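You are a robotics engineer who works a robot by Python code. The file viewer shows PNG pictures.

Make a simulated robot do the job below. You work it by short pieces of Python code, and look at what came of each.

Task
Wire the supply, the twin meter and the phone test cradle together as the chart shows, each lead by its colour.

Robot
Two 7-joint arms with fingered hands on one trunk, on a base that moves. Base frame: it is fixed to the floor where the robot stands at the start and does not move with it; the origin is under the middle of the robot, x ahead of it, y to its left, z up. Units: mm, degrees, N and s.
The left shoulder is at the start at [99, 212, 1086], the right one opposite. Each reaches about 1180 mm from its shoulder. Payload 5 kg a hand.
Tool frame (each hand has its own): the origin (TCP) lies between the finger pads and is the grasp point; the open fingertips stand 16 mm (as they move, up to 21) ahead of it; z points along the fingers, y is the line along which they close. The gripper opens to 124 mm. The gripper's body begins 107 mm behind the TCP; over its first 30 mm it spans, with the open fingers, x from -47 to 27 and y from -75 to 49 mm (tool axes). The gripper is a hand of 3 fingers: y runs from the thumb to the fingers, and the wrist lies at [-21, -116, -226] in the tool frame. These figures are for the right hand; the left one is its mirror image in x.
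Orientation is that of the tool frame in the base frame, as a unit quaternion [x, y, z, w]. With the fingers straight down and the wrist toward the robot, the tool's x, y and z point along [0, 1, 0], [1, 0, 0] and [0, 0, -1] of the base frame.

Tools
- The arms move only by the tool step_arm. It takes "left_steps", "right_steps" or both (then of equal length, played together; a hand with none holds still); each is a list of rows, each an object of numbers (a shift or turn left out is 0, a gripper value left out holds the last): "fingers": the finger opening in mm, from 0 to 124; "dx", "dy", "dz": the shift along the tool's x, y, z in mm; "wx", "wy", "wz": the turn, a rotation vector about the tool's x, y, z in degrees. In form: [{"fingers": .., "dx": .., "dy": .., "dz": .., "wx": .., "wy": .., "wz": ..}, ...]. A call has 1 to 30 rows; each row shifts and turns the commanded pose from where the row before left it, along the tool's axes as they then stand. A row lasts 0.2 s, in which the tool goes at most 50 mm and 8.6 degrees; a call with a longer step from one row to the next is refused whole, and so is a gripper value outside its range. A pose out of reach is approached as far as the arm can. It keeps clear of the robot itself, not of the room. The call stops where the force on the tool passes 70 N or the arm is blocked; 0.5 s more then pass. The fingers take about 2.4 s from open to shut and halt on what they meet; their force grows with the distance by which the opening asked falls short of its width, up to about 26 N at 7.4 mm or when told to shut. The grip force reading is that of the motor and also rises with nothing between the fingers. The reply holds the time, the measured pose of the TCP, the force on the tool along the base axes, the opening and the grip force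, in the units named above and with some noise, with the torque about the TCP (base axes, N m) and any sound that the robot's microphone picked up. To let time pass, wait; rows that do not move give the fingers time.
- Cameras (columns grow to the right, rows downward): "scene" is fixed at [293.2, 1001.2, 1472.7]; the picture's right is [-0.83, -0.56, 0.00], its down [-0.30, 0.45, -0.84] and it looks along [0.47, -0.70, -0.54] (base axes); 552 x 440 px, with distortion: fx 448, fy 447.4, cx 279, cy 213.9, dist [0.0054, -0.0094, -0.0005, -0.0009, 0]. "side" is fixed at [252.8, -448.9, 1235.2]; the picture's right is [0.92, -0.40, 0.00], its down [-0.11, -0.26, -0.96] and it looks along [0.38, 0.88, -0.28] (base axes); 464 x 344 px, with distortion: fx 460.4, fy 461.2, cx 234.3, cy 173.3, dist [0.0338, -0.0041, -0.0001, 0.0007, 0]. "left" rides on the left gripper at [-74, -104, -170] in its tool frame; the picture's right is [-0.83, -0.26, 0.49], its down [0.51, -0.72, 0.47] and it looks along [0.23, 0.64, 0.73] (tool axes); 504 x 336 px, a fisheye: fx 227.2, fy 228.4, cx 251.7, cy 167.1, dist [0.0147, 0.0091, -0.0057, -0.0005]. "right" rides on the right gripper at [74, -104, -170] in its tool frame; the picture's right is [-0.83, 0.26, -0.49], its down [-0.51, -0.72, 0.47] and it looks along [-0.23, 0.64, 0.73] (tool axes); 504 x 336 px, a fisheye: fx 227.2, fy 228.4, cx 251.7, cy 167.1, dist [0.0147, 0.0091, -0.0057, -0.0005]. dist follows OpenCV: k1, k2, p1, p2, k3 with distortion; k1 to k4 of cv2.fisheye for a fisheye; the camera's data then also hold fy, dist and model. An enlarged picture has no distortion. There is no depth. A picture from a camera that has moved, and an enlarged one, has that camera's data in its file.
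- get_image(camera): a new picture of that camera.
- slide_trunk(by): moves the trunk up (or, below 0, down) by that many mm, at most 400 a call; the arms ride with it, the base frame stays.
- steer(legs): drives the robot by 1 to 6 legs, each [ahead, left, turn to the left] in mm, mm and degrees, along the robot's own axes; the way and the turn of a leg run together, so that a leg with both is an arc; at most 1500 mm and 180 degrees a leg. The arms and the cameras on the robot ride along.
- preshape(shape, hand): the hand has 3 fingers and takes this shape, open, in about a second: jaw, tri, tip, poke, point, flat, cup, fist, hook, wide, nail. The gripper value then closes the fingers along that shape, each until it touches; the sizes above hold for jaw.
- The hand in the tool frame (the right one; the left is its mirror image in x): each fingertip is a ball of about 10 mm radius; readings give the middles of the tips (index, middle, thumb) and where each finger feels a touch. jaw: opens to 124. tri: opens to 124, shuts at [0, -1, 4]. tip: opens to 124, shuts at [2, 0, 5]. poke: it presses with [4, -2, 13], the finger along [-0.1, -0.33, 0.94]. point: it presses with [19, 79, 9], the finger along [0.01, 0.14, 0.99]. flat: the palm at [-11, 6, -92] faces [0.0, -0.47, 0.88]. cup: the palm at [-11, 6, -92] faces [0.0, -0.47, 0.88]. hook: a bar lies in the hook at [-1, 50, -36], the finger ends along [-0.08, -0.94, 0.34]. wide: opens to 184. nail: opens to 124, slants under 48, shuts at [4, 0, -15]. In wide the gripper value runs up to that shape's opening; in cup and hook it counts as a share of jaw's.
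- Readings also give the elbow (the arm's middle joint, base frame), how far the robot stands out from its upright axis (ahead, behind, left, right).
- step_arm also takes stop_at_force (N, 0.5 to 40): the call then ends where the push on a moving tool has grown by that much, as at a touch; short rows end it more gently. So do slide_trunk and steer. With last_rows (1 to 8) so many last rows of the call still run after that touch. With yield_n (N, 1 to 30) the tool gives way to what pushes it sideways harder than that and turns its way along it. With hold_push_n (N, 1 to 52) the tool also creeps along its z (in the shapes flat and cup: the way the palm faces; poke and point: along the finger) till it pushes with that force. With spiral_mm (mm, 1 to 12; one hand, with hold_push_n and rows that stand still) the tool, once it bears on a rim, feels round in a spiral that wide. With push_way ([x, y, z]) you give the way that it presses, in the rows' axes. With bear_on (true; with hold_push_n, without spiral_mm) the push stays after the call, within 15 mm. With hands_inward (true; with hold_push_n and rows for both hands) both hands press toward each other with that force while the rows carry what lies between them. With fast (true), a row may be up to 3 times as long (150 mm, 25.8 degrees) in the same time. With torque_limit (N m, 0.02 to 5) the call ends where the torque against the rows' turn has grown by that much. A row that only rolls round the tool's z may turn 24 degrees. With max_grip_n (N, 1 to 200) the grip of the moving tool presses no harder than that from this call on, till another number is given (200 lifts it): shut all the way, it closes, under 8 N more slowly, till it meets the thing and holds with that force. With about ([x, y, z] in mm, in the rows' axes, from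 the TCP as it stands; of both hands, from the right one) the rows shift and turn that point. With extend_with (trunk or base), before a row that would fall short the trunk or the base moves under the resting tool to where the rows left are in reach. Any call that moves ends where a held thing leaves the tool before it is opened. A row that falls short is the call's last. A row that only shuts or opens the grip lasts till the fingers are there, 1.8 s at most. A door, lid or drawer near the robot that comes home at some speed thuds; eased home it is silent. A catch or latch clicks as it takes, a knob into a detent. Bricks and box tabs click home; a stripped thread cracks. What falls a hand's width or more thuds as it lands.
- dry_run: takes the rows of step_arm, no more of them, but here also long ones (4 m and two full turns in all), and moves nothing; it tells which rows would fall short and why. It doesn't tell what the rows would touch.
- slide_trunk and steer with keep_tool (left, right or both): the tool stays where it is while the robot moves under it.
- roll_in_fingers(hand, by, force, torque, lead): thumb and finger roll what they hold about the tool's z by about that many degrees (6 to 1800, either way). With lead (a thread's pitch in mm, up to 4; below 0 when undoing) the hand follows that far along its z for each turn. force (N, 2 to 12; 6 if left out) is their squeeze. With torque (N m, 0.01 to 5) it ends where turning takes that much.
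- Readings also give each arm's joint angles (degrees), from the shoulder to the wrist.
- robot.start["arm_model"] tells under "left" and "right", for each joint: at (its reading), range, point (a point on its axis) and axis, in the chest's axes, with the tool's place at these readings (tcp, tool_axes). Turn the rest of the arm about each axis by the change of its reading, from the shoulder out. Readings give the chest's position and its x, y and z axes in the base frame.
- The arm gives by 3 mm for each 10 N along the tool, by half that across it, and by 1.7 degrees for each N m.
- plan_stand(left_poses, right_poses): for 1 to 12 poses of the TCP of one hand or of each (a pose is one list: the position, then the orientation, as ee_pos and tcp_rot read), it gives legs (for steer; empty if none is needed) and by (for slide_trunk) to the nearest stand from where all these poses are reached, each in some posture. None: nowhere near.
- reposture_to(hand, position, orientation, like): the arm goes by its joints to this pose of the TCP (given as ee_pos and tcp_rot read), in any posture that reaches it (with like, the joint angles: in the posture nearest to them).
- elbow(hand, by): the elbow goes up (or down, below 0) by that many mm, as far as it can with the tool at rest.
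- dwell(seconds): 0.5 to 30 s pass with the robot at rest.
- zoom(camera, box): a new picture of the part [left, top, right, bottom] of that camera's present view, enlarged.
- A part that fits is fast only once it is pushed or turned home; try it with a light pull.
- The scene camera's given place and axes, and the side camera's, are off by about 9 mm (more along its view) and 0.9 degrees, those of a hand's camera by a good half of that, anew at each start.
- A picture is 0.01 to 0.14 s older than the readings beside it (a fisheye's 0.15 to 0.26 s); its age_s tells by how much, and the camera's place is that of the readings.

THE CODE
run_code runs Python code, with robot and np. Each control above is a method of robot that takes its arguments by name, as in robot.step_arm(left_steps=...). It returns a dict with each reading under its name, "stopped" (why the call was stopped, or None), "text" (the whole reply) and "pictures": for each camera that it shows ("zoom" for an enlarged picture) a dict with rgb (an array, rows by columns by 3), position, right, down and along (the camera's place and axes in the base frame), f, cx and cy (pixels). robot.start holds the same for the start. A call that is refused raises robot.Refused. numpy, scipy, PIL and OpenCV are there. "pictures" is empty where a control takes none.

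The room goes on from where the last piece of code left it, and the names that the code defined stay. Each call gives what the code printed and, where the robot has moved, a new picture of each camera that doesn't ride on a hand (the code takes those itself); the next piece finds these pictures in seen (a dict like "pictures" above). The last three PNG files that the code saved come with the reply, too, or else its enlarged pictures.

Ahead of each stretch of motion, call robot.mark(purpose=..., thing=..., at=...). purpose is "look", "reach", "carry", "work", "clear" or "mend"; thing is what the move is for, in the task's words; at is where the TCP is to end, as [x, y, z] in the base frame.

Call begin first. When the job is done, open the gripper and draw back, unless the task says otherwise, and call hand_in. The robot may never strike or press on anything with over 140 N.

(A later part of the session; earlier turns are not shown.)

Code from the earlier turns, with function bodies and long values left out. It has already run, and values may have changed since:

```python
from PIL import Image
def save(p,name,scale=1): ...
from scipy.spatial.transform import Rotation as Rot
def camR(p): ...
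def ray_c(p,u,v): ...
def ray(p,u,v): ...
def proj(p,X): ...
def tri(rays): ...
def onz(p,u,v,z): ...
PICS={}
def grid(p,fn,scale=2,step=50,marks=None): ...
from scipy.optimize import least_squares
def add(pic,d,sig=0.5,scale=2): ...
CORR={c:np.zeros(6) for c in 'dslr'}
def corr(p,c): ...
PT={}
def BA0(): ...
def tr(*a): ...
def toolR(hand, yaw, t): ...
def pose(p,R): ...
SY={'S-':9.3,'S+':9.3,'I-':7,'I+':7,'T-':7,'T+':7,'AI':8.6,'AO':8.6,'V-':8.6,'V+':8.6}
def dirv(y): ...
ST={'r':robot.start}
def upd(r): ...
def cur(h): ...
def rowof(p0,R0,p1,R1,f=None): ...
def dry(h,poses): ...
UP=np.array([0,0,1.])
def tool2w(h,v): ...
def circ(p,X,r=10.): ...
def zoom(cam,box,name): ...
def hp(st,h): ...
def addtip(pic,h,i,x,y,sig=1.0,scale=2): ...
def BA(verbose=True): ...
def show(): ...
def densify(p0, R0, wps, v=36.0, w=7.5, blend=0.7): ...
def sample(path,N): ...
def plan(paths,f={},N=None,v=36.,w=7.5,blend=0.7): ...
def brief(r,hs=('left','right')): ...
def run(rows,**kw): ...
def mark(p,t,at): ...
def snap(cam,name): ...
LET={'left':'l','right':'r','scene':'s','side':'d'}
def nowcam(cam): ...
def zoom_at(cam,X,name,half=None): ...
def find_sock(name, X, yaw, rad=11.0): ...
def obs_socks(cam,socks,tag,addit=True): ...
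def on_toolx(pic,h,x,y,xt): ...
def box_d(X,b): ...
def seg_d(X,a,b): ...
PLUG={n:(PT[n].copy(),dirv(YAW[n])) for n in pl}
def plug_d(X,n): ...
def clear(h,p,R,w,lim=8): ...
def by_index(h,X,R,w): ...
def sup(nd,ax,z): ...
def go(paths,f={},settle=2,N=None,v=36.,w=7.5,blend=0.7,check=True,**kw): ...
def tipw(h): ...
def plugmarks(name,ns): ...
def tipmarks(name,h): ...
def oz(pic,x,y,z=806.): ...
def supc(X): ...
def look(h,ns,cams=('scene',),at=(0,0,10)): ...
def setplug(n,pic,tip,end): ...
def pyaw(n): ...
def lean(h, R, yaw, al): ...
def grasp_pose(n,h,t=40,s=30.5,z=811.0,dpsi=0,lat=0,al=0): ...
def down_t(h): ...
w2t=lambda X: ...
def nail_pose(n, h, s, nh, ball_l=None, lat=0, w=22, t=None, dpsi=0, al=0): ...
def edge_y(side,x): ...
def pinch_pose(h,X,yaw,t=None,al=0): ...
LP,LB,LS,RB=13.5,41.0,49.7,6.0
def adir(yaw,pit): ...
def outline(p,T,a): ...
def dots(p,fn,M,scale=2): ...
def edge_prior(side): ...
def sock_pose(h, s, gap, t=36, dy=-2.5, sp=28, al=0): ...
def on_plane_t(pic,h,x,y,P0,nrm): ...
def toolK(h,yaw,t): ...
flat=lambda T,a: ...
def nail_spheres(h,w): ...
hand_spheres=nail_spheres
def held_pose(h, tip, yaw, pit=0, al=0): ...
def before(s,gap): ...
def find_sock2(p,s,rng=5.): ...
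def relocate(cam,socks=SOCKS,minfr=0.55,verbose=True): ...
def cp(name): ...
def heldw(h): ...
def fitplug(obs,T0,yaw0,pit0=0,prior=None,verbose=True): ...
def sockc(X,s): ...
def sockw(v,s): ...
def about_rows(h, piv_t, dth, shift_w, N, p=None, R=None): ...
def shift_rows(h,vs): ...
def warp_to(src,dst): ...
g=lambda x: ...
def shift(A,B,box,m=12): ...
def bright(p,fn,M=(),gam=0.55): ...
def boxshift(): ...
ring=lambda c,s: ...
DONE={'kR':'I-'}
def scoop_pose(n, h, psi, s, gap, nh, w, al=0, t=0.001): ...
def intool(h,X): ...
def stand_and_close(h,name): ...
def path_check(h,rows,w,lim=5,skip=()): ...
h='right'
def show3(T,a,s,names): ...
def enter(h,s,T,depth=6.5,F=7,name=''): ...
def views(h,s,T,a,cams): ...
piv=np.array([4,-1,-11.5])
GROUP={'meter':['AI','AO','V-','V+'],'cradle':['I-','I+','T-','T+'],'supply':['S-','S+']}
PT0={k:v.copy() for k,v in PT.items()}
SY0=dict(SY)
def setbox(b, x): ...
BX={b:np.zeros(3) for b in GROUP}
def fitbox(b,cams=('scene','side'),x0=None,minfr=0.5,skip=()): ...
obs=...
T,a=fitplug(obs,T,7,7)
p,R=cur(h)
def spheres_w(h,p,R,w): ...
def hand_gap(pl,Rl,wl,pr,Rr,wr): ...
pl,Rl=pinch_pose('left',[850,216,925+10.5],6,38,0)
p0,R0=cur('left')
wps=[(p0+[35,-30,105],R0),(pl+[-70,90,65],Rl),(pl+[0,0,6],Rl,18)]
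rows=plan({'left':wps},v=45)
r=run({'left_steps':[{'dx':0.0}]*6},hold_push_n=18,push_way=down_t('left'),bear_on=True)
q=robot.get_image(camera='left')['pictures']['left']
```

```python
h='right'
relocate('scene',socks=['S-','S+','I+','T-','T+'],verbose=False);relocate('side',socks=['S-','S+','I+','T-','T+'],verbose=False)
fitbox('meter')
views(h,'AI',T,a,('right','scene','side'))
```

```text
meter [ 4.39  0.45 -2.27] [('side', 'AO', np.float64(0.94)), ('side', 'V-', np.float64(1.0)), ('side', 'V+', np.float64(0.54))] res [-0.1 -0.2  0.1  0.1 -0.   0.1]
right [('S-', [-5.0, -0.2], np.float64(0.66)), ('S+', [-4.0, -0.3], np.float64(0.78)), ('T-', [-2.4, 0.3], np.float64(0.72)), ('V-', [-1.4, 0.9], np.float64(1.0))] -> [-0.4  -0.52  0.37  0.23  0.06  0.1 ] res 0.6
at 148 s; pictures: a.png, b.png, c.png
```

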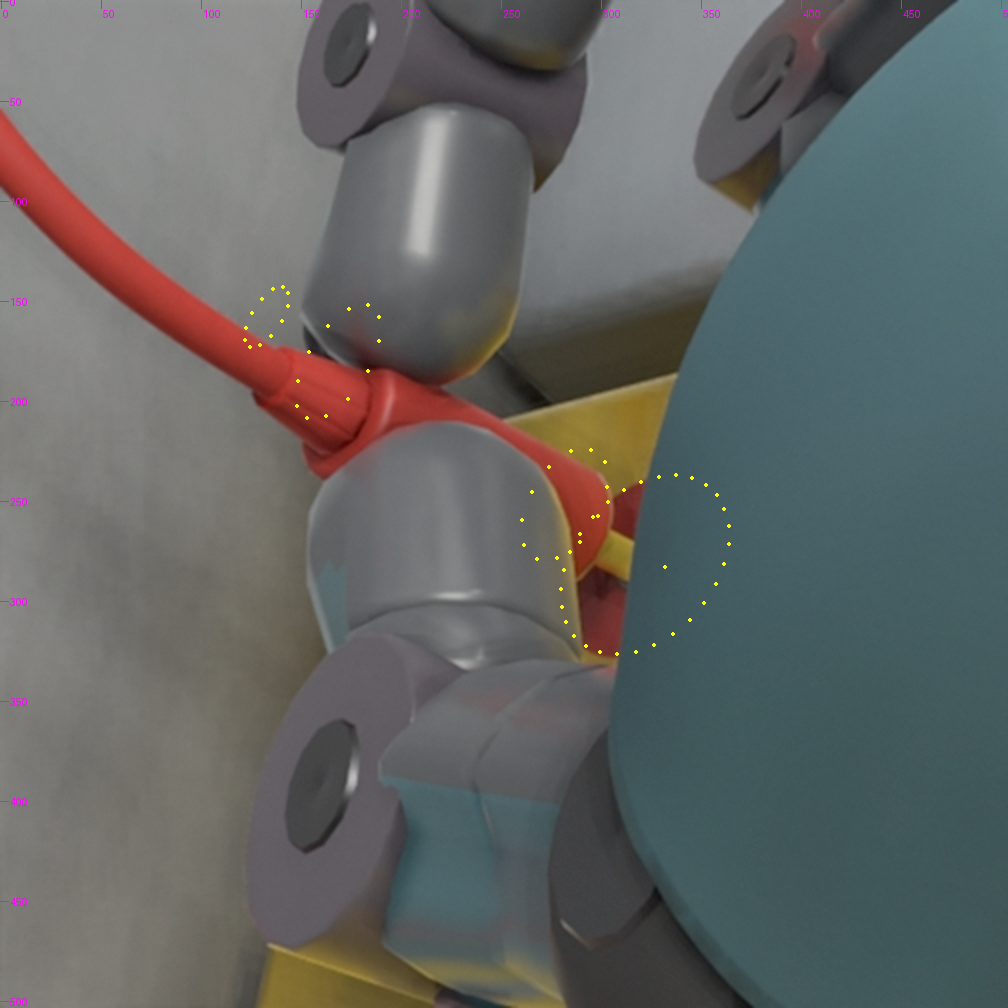

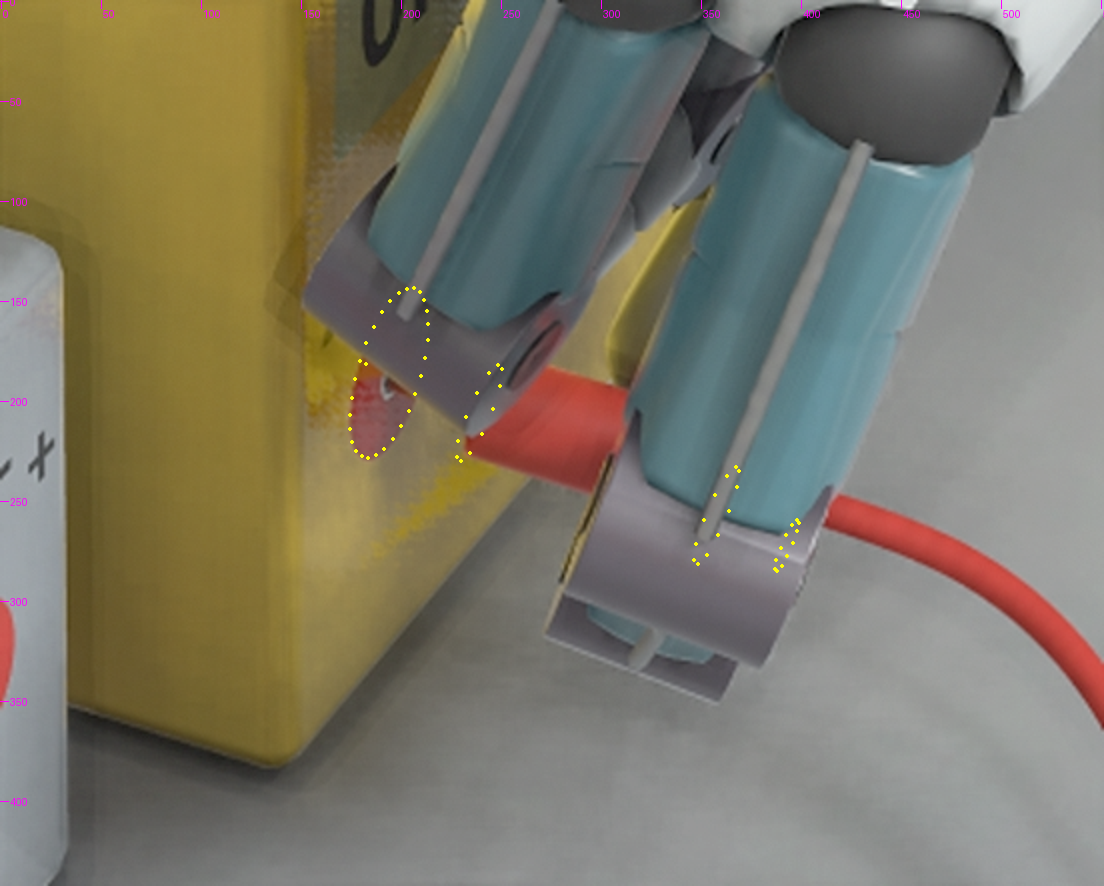

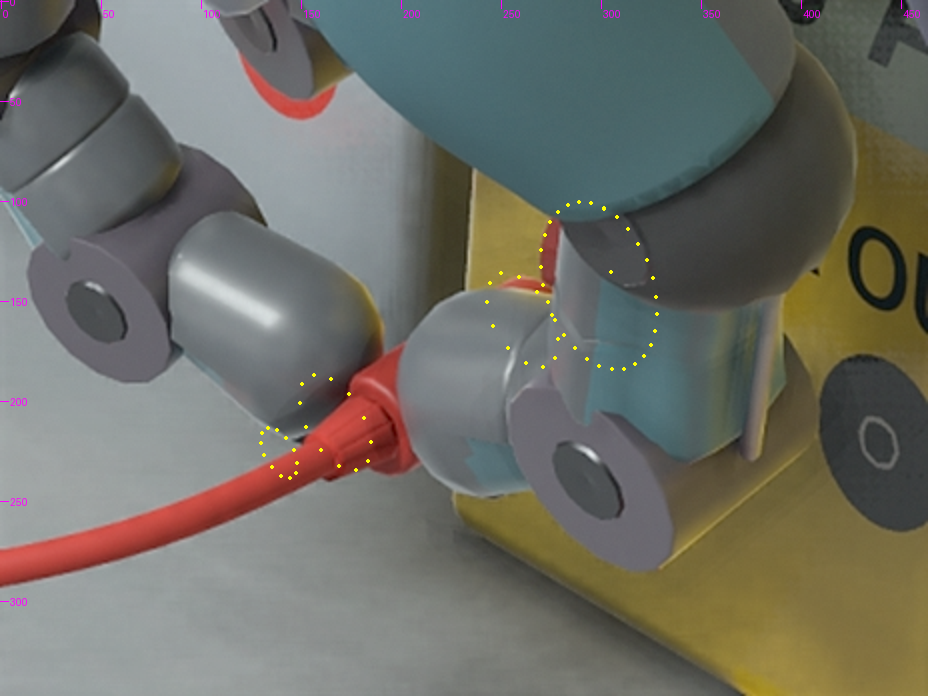

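```python
obs=[('r_m',LS,272,377,0.5),('r_m','b',322,478,.5),('r_m','b',388,371,.5),('r_m','f',611,505,.5),('r_m','f',585,574,.5),('r_m','e',480,408,.5),
('s_m','e',600,378),('s_m','e',560,481),('s_m','f',468,446),
('d_m',LS,319,457),('d_m','b',352,382),('d_m','b',397,474),('d_m','f',530,279),('d_m','e',395,348)]
T,a=fitplug(obs,T,15,7)
print(sockc(T,'AI'),sockc(T-a*35,'AI'));p,R=cur(h);print(R.T@(T-p),R.T@a,sockc(p+R@piv,'AI'))
for c in ST['r']['right_fingertips']: print(c,sockc(p+R@np.array(c),'AI'))
for c in ST['r']['right_touch']:
    if isinstance(c,list): print('touch',c,sockc(p+R@np.array(c),'AI'),(T-(p+R@np.array(c)))@a)
print(np.degrees(Rot.from_matrix(toolR(h,SY['AI'],22).T@R).as_rotvec()))
show3(T,a,'AI',['r_m','s_m','d_m'])
```

```text
tip [777.15 230.29 840.84] yaw 14.5 pitch 8.5 sd [0.42 0.66 0.44 1.27 0.84]
  res r/49.7:[-0.6, -0.1] r/b:[0.9] r/b:[-0.1] r/f:[0.1] r/f:[0.6] r/e:[0.3] s/e:[0.9] s/e:[1.0] s/f:[0.1] d/49.7:[0.8, 0.7] d/b:[-0.7] d/b:[0.5] d/f:[-0.2] d/e:[1.0]
[ 3.16 -0.16  0.87] [-31.11  -5.04  -4.32]
[-25.77   2.42  -1.98] [-0.96  0.17  0.22] [-28.12  -2.8   -1.04]
[13.4, 7.7, -14.8] [-37.89   6.1   -0.6 ]
[-13.5, -1.3, -71.1] [-32.98  -7.88  60.67]
[3.2, -15.1, -14.5] [-28.73 -17.09   0.92]
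touch [12.1, 0.9, -10.0] [-35.11  -0.42  -5.15] 38.395526055429166
touch [4.1, -8.3, -10.5] [-28.   -10.01  -2.59] 32.39232878332338
[-3.78  1.2   2.75]
at 148 s; pictures: a.png, b.png, c.png
```

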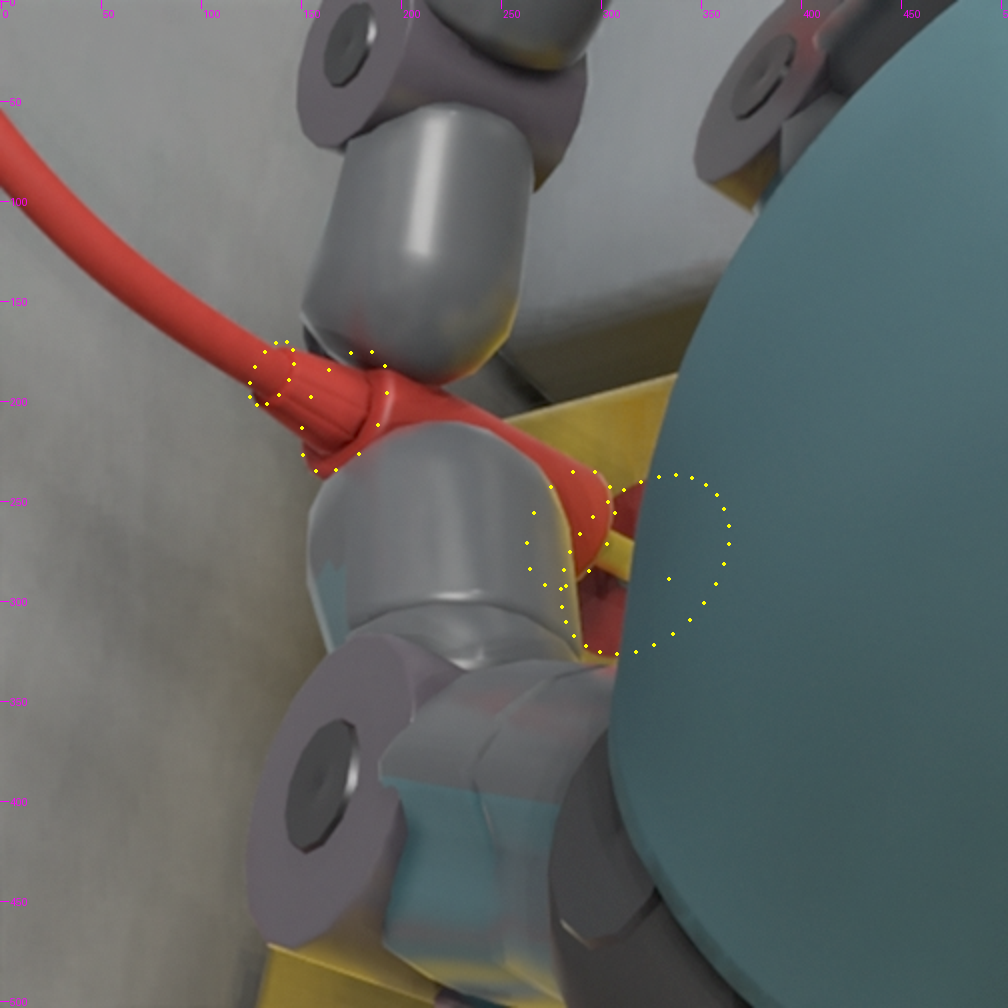

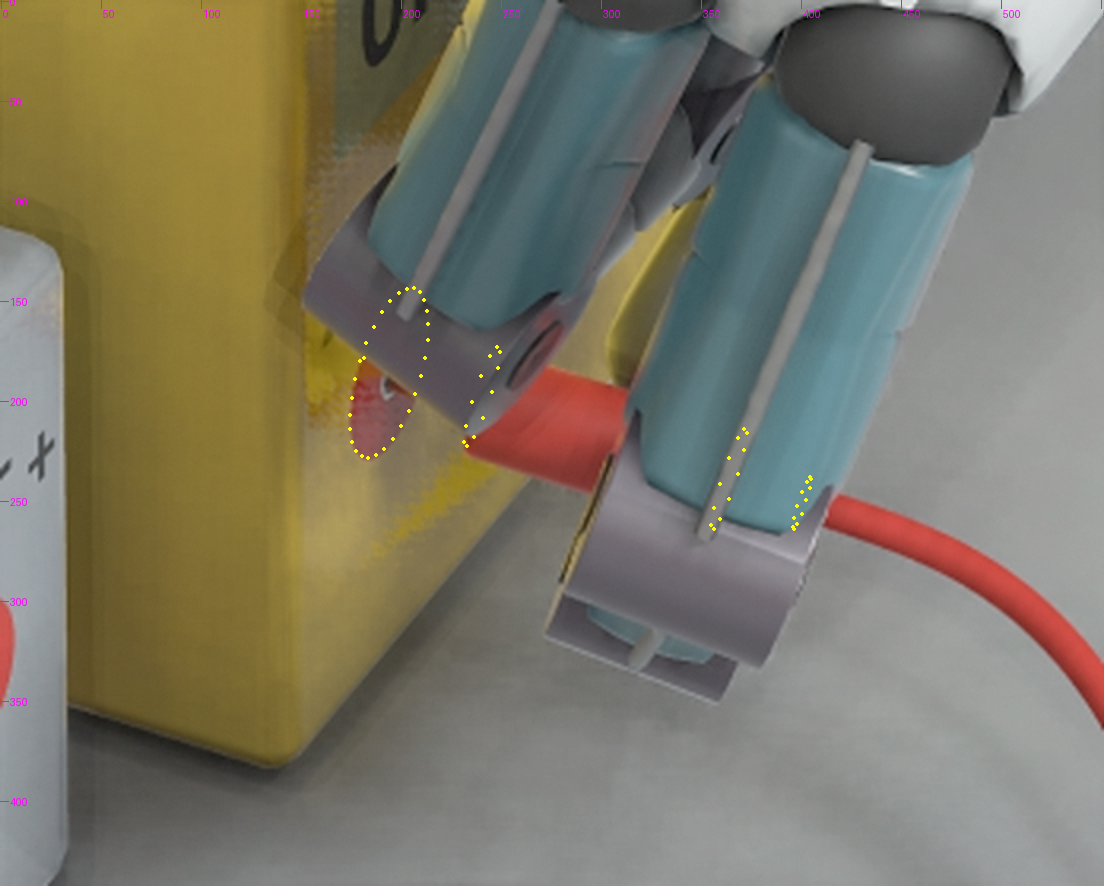

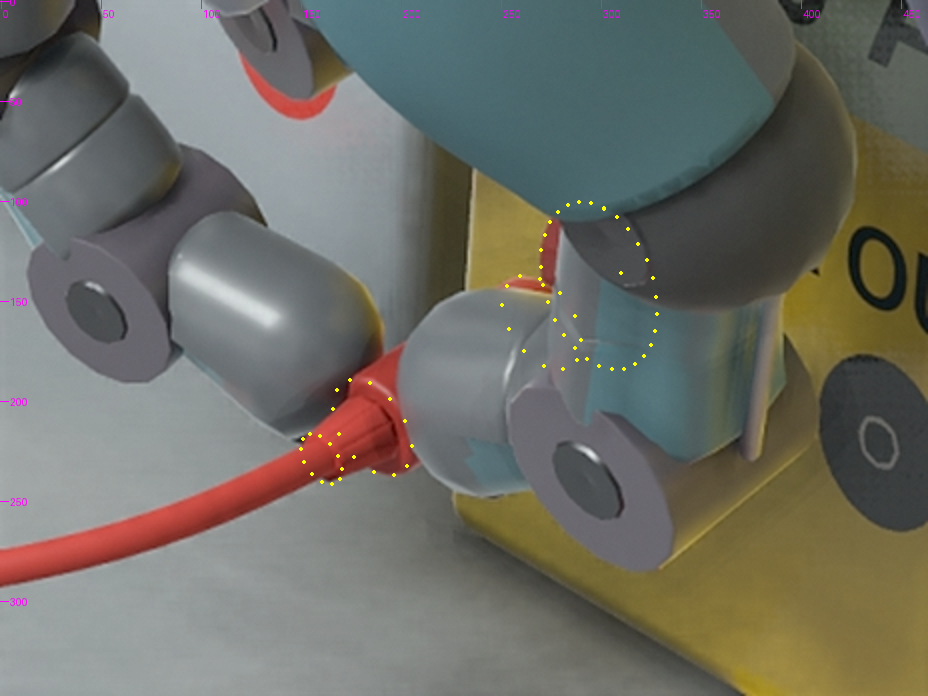

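```python
h='right';s='AI';G=np.array([4.7,-1.2,-15.5])
Rt=lean(h,toolR(h,SY[s],37),SY[s],4)
X=PT[s]+sockw([-31.3,-1.5,-5.0],s);pe=X-Rt@G
print(hand_gap(*cur('left'),22,pe,Rt,14),clear(h,pe,Rt,14,5))
mark('mend','red lead right plug: square the pinch',pe)
p,R=cur(h)
rows=[{'fingers':14.0}]+plan({h:[(pe,Rt,6)]},w=5,blend=0.4)['right_steps']+[{'dx':0.0}]*2
r=run({'right_steps':rows})
p,R=cur(h)
for c in ST['r']['right_fingertips']: print(c,sockc(p+R@np.array(c),'AI'))
views(h,'AI',T,a,('right','scene','side'))
```

```text
(np.float64(65.8), 'cam', 'mmcp') []
t 152.2 stopped None
  right [754.4, 230.6, 824.4] F [0.3, -0.3, -0.4] T [0.0, -0.02, 0.03] w 14.4 g 0.1 [[5.3, 16.9, -14.3], [-13.9, -4.0, -56.2], [2.9, -18.0, -15.8]]
   ['left_mean force: [3.46, 1.51, 18.7]', 'left_still pressing with: 18', 'left_touch: [[-9.4, 15.5, -5.0], -, [-11.1, -14.6, -5.9]]', 'right_mean force: [0.05, -0.1, 0.05]', "right joints allow a turn about the tool's z of: [170.0, -80.0]"]
[5.3, 16.9, -14.3] [-32.27  19.05  -6.31]
[-13.9, -4.0, -56.2] [-42.25  -4.67  37.27]
[2.9, -18.0, -15.8] [-31.27 -15.95  -5.89]
right [('V-', [-2.6, -0.2], np.float64(1.0))] -> [ 0.48 -1.34  0.99  0.25  0.05 -0.05] res 0.2
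at 152 s; pictures: scene, side, a.png, b.png, c.png
```

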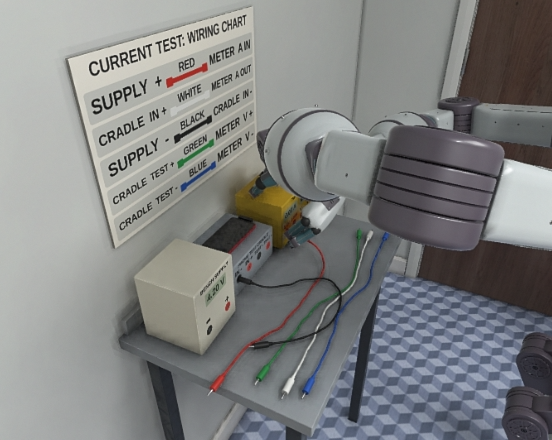

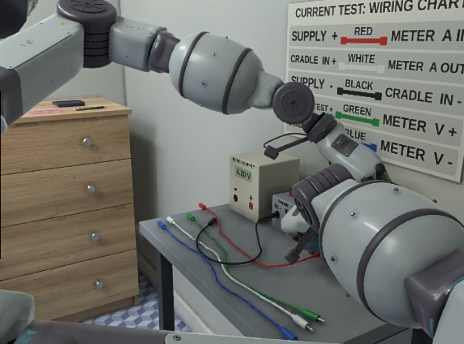

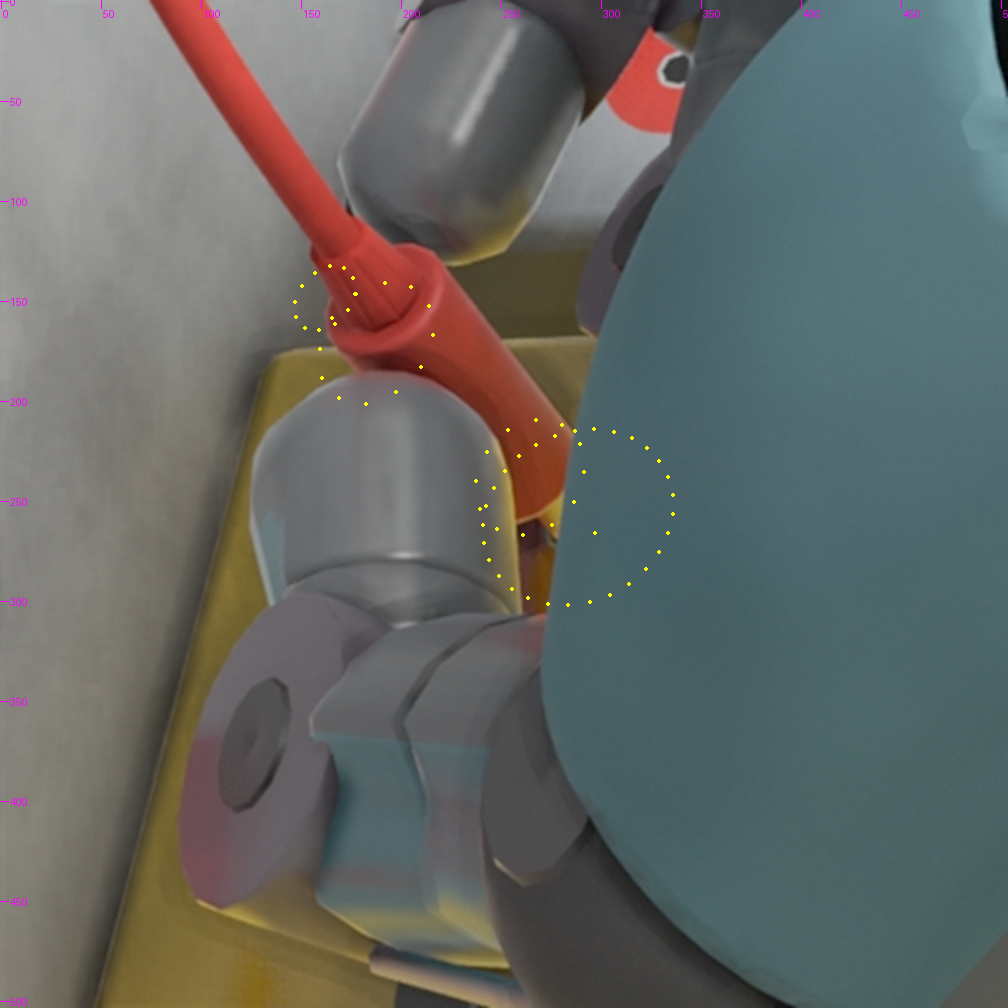

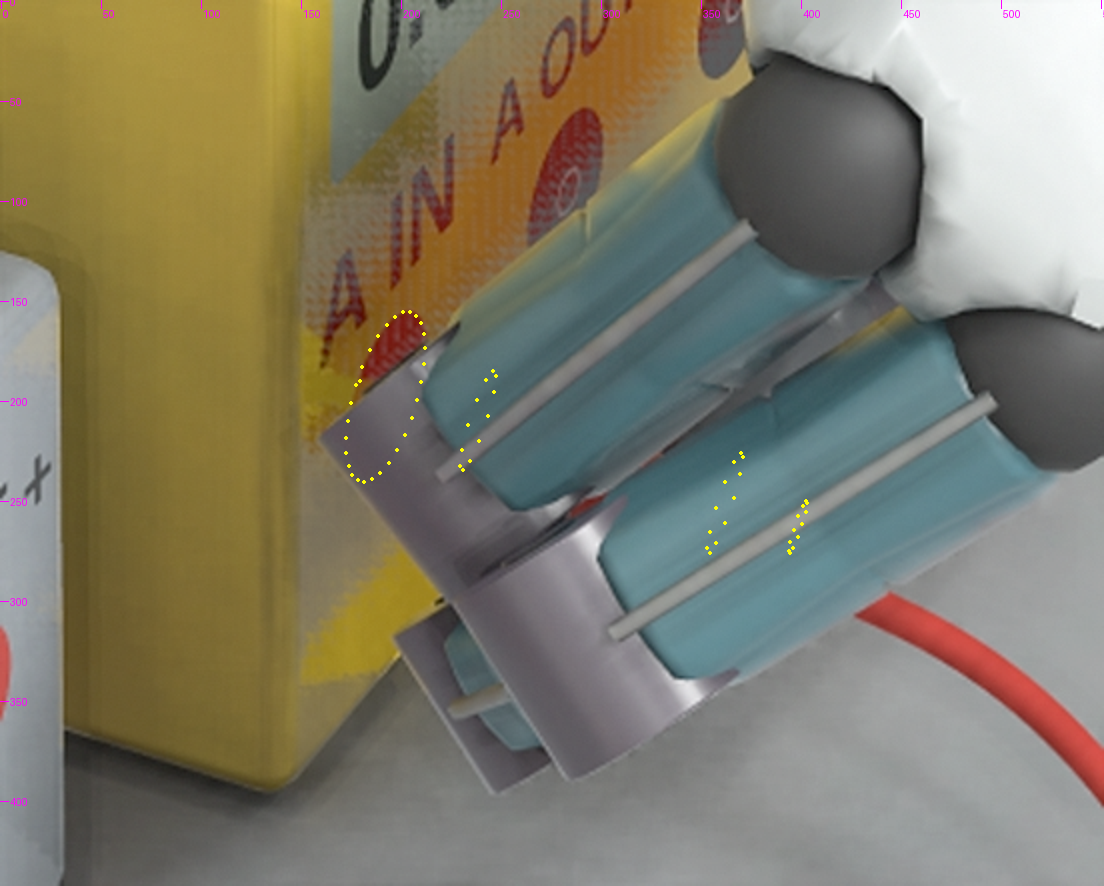

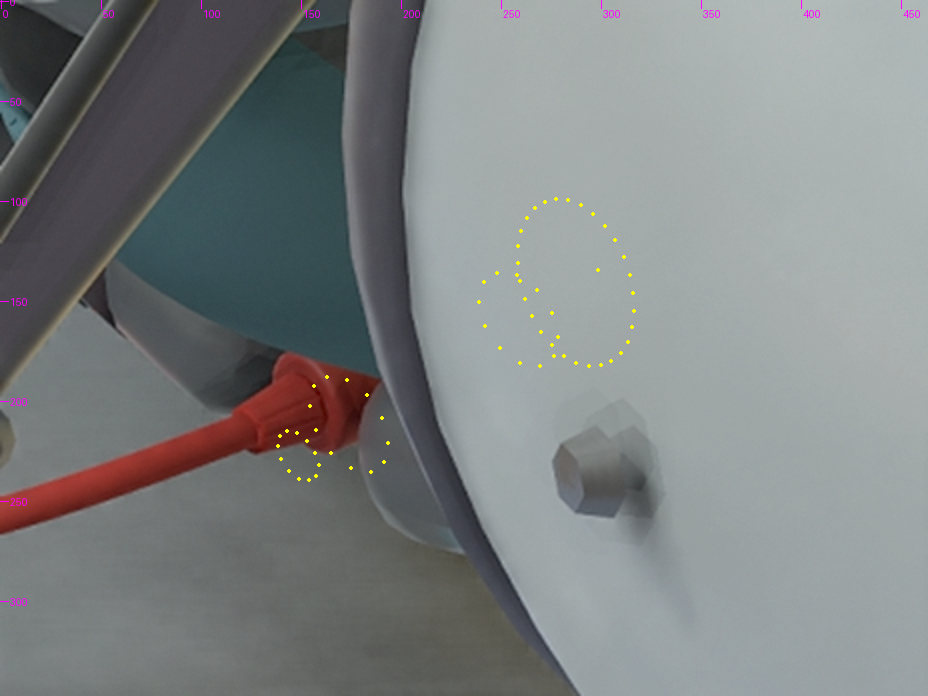

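```python
obs=[('r_m',LS,337,243,0.4),('r_m','b',326,325,.4),('r_m','b',412,244,.4),('r_m','e',460,297,.4),('r_m','e',565,422,.4),('r_m','f',527,520,.4),('r_m','e',350,365,.4),
('d_m',LS,250,427),('d_m','b',288,352),('d_m','b',330,452)]
inhole=lambda s,sg=0.6:(lambda T,a:sockc(T-a*(sockc(T,s)[0]-1),s)[1:]/sg)
T,a=fitplug(obs,T,7,7,prior=inhole('AI'))
print(sockc(T,'AI'),sockc(T-a*35,'AI'))
def intool(h,X,n=None):
    L=LET[h];n=n or L+'_m';q=PICS[n];c1=cp(n);c0=corr(q,CORR[L])
    Xr=c0['position']+camR(c0).T@(camR(c1)@(X-c1['position']));p,R=cur(h);return R.T@(Xr-p)
print(intool(h,T-a*35),R.T@(T-a*35-p))
```

```text
tip [774.14 228.52 839.79] yaw 9.7 pitch 4.0 sd [1.32 0.59 0.45 1.41 1.23]
  res r/49.7:[-0.5, -1.7] r/b:[1.2] r/b:[-0.6] r/e:[-2.3] r/e:[-0.3] r/f:[2.3] r/e:[1.4] d/49.7:[1.6, 1.2] d/b:[2.5] d/b:[-0.8]
[-0.04 -1.59 -0.19] [-34.9   -3.58  -2.62]
[  4.03  -7.94 -19.43] [  4.3   -5.45 -19.97]
at 152 s; pictures: none, as the robot has not moved
```

```python
def inhole2(s,d,sg=0.5): return lambda T,a:np.r_[inhole(s)(T,a),(sockc(T,s)[0]-d)/sg]
relocate('right',socks=['V-','T+','S+','S-','V+'],minfr=0.35)
T,a=fitplug(obs,T,7,7,prior=inhole2('AI',3.2))
print(sockc(T,'AI'),sockc(T-a*35,'AI'),intool(h,T-a*35),R.T@(T-a*35-p))
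q=robot.get_image(camera='right')['pictures']['right'];print(q.get('age_s'))
q=zoom_at('right',PT['AO'],'r_w',110);bright(q,'a.png',sum([ring(cp('r_w'),s) for s in ('T+','AI','AO','V-')],[])+outline(cp('r_w'),T,a),0.7)
q=zoom_at('left',T-a*25,'l_m',40);bright(q,'b.png',sum([ring(cp('l_m'),s) for s in ('T+','AI','AO','V-')],[])+outline(cp('l_m'),T,a),0.7)
```

```text
right [('V-', [-2.6, -0.2], np.float64(1.0))] -> [ 0.48 -1.34  0.99  0.25  0.05 -0.05] res 0.1
tip [776.84 229.28 839.72] yaw 6.9 pitch 6.3 sd [0.45 0.46 0.46 0.88 0.84]
  res r/49.7:[-1.8, -1.2] r/b:[1.5] r/b:[-0.8] r/e:[-2.3] r/e:[-0.2] r/f:[1.4] r/e:[2.0] d/49.7:[2.4, 1.3] d/b:[3.2] d/b:[-0.5]
[ 2.73 -1.13 -0.25] [-32.05  -1.4   -4.08] [  2.72  -5.87 -16.43] [  3.    -3.37 -16.97]
0.256
at 152 s; pictures: a.png, b.png
```

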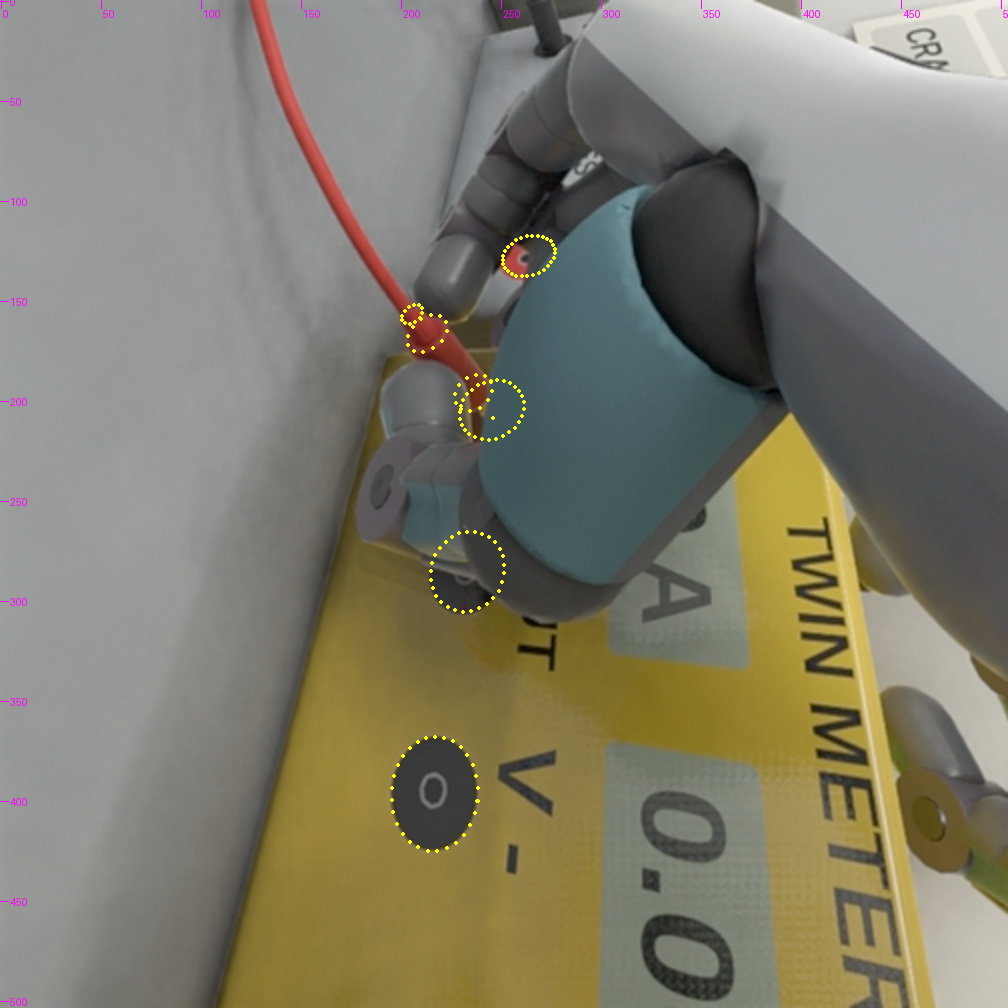

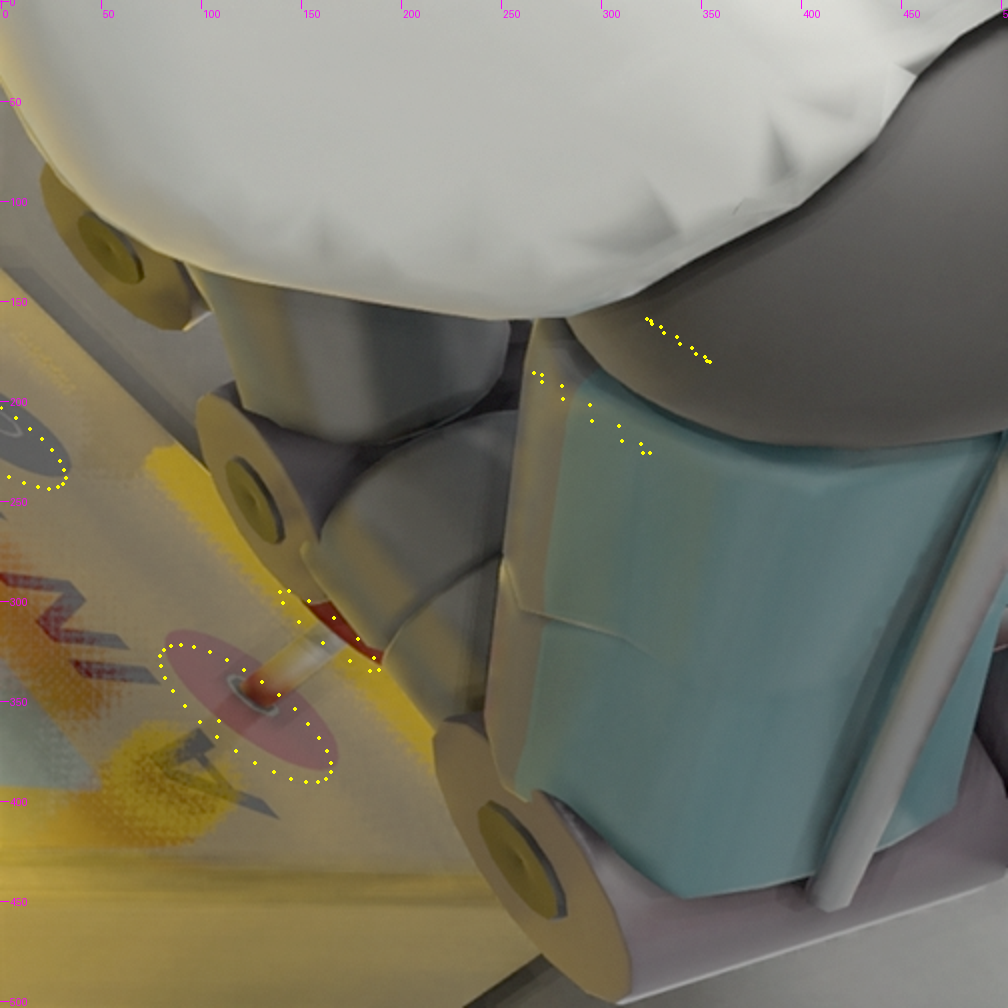

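```python
h='right';s='AI';p,R=cur(h)
mark('work','red lead right plug into METER A IN',p+sockw([12,-2,3],s))
rows=shift_rows(h,[sockw([1.5,-2,0.8],s)]);rows[0]['fingers']=0.0
r=run({'right_steps':rows+[{'dx':0.0}]},max_grip_n=20)
def press_rows(h,s,rise,dth,L):
    p,R=cur(h);G=np.array([4.7 if h=='right' else -4.7,-1.2,-15.5])
    r1,p1,R1=about_rows(h,G,dth,sockw([2.5,0,rise],s),2)
    n=int(np.ceil((L-2.5)/2.2));r2,p2,R2=about_rows(h,G,0,sockw([L-2.5,0,0],s),n,p1,R1)
    return r1+r2
p,R=cur(h)
r=run({'right_steps':press_rows(h,s,3.5,-4,18)+[{'dx':0.0}]*3},stop_at_force=20)
print(sockc(cur(h)[0],s)-sockc(p,s))
T2=PT[s]+dirv(SY[s])*13.5;a2=dirv(SY[s])
views(h,s,T2,a2,('right','left','scene'))
```

```text
t 153.2 stopped None
  right [758.5, 228.6, 824.8] F [0.3, -0.4, 0.2] T [0.02, 0.02, -0.02] w 8.3 g 19.9 [[5.5, 12.4, -16.2], [-13.2, -5.0, -61.0], [3.7, -14.2, -17.7]]
   ['left_still pressing with: 18', 'left_touch: [[-9.8, 14.9, -5.0], -, -]', 'right_touch: [[3.5, 6.0, -16.7], -, [3.2, -5.5, -17.4]]', "right joints allow a turn about the tool's z of: [170.0, -80.0]"]
t 156.0 stopped None
  right [768.3, 231.0, 828.1] F [-12.3, -2.8, -3.1] T [0.04, -0.17, 0.02] w 7.8 g 19.5 [[7.0, 11.3, -14.9], [-12.7, -3.0, -71.4], [5.0, -13.3, -18.3]]
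   ['left_mean force: [4.85, 1.98, 17.28]', 'left_still pressing with: 18', 'left_touch: [[-8.9, 15.7, -3.8], -, -]', 'right_mean force: [-12.21, -2.8, -2.17]', 'right_touch: [[5.3, 6.6, -17.0], -, [4.4, -5.2, -18.5]]', "right joints allow a turn about the tool's z of: [160.0, -60.0]", 'heard: snap']
[10.01  1.28  3.3 ]
right [('S-', [-3.2, 0.4], np.float64(0.64)), ('S+', [-2.5, 0.3], np.float64(0.74)), ('V-', [-1.0, 0.4], np.float64(1.0))] -> [-0.07 -0.58  0.38  0.09 -0.01  0.  ] res 0.4
left [('T-', [-0.5, -3.2], np.float64(0.99)), ('T+', [-1.1, -3.2], np.float64(1.0))] -> [-0.55  0.93 -0.08 -0.09 -0.04  0.13] res 0.1
at 156 s; pictures: scene, side, a.png, b.png, c.png
```

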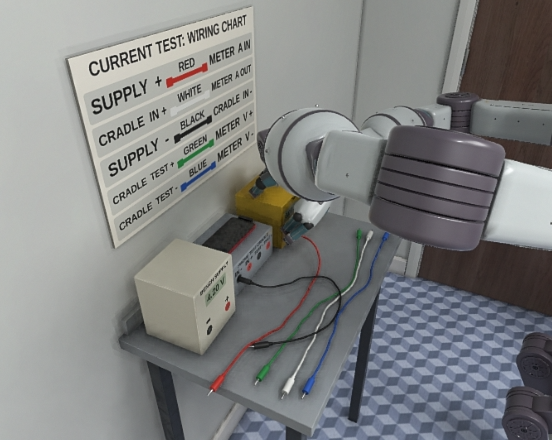

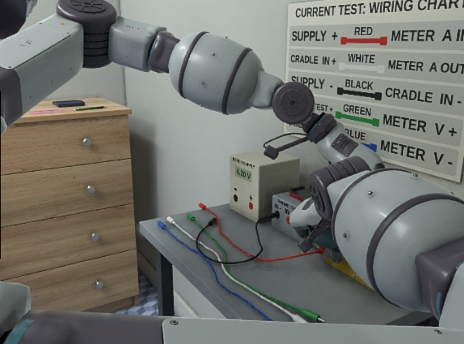

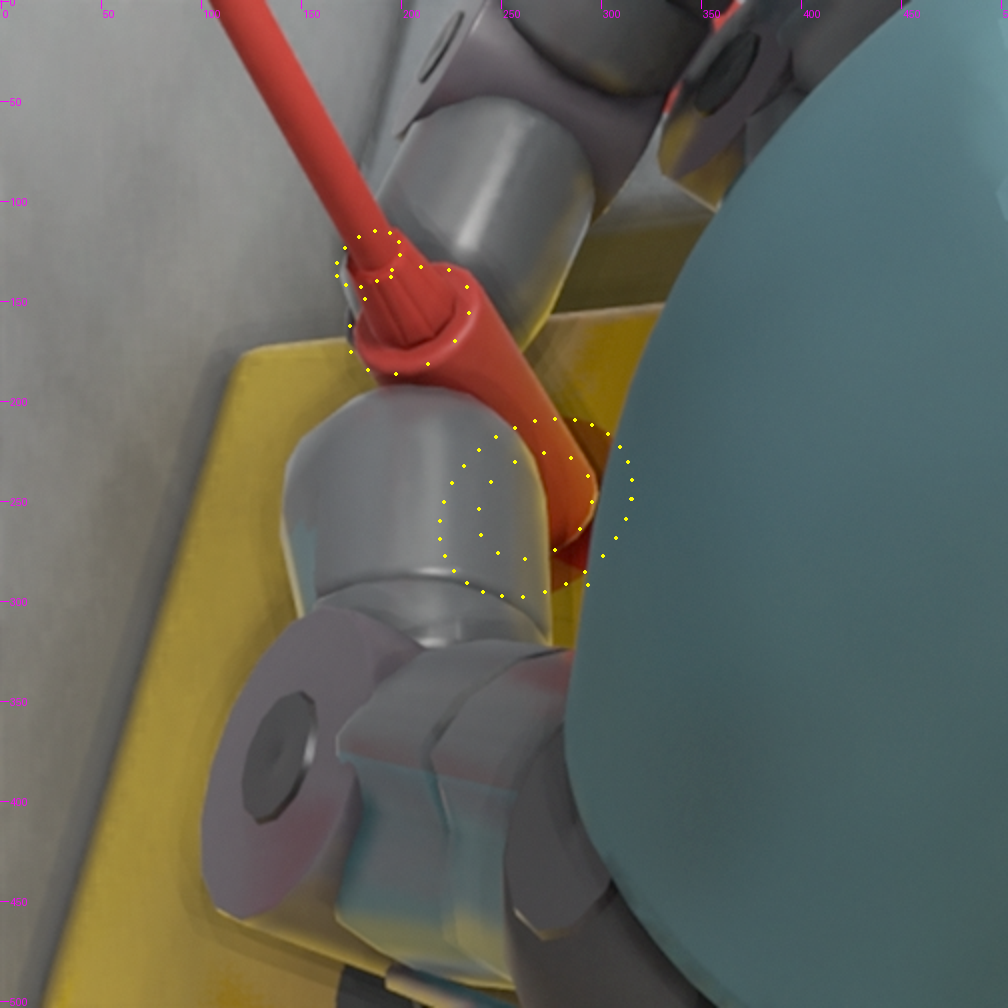

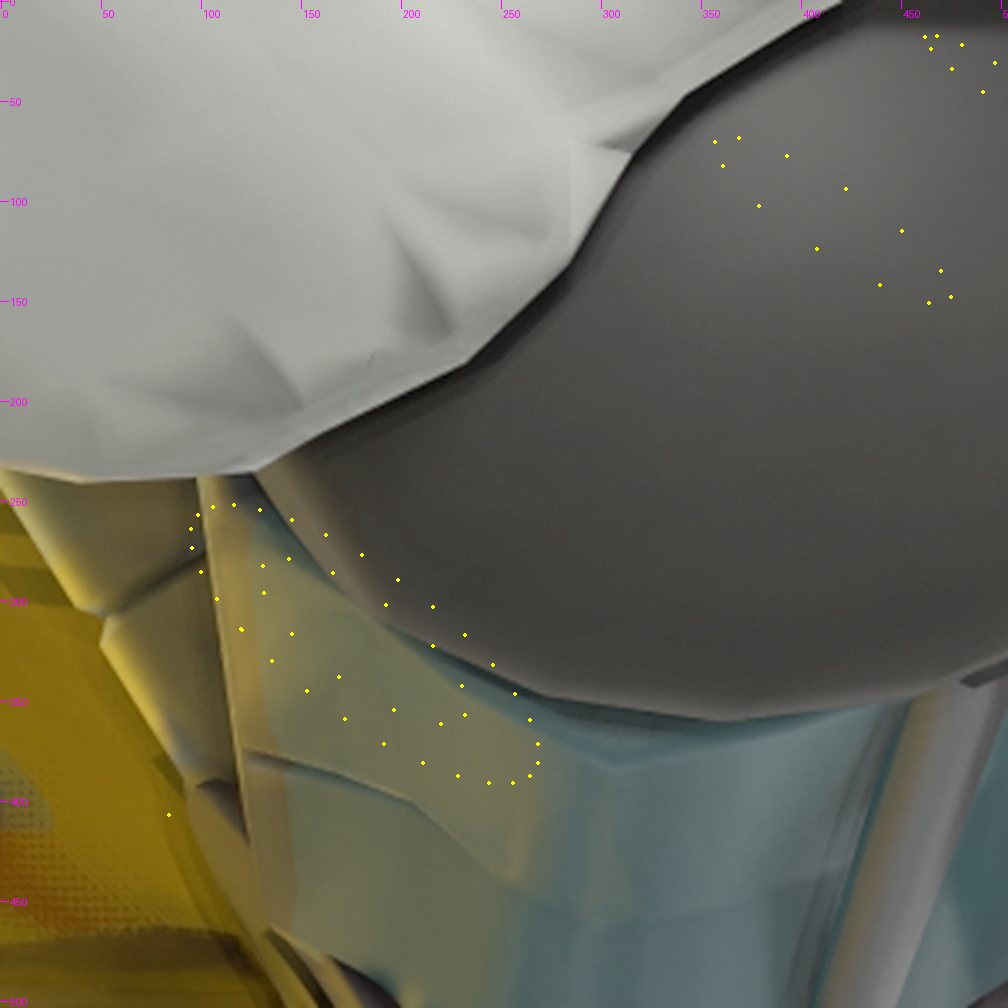

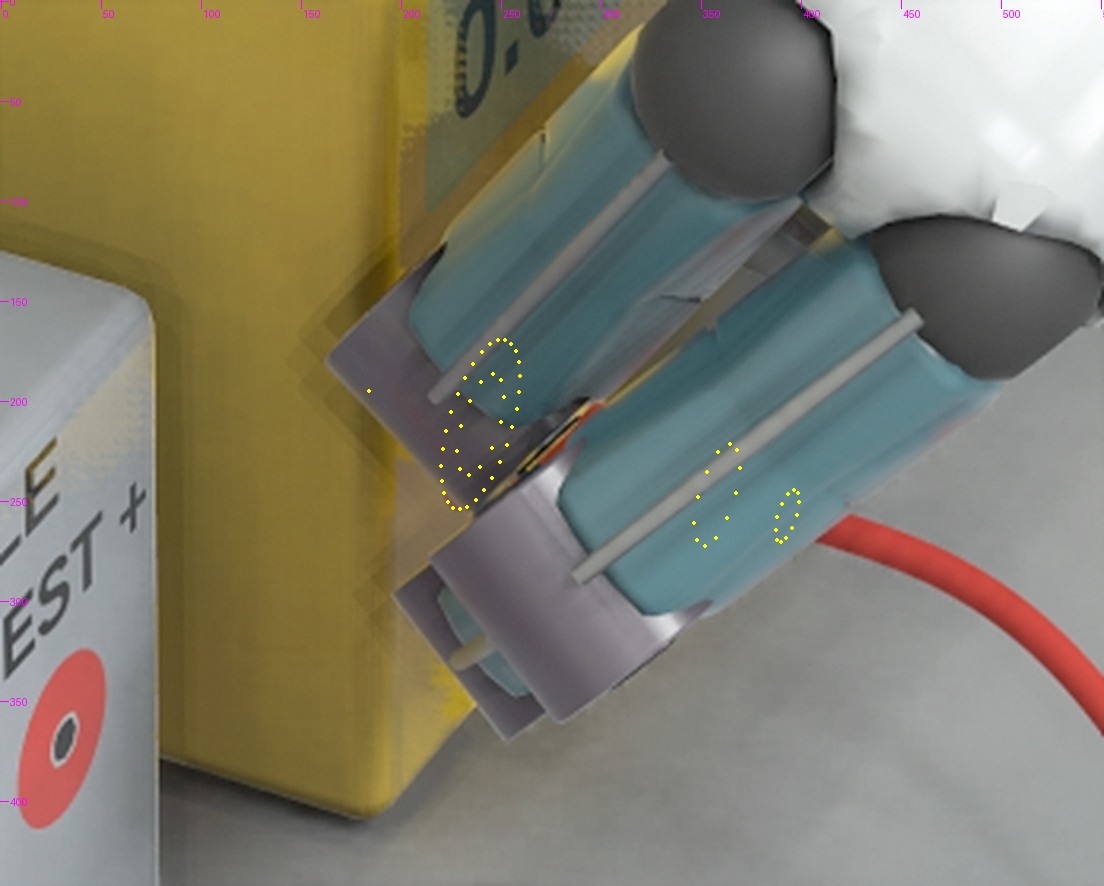

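```python
def pull_test(h,s,name,target=3.5,k=0.6):
    r=ST['r'];F=np.array(r.get(h+'_mean force',r[h+'_force']));n=dirv(SY[s]);u=np.cross(UP,n)
    L=(target-F@n)*k;N=int(np.ceil(L/2.8));lat=np.clip((F@u)*0.3,-1,1);up=np.clip(F[2]*0.3,-1,1)
    p,R=cur(h);mark('work',name+': light pull',p-n)
    r=run({h+'_steps':shift_rows(h,[sockw([-L/N,lat/N,up/N],s)]*N)+[{'dx':0.0}]*3})
    print('pull',np.array(r[h+'_mean force'])@n,'moved',sockc(cur(h)[0],s)-sockc(p,s));return r
r=pull_test('right','AI','red lead plug in METER A IN')
DONE['rR']='AI';PLUG['rR']=(T2,a2)
relocate('scene',socks=['S-','S+','I+','T-','T+'],verbose=False)
q=zoom_at('scene',[620,90,806],'s_t',28);grid(q,'a.png')
q=zoom_at('right',T2-a2*22,'r_m',46);bright(q,'b.png',outline(cp('r_m'),T2,a2)+ring(cp('r_m'),'AI'),0.75)
```

```text
t 157.5 stopped None
  right [766.9, 228.3, 826.6] F [4.7, 2.1, 0.0] T [-0.01, 0.05, -0.04] w 6.0 g 19.7 [[6.0, 12.0, -15.0], [-12.7, -3.0, -71.4], [1.9, -12.9, -17.9]]
   ['left_mean force: [3.13, 1.02, 18.87]', 'left_still pressing with: 18', 'left_touch: [[-9.8, 15.1, -4.8], -, [-11.0, -16.3, -6.4]]', 'right_mean force: [5.49, 1.94, 0.4]', 'right_touch: [[4.5, 6.4, -17.1], -, [2.6, -5.3, -17.2]]', "right joints allow a turn about the tool's z of: [160.0, -70.0]"]
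pull 5.673076139780966 moved [-1.69 -2.53 -1.5 ]
at 158 s; pictures: scene, side, a.png, b.png
```

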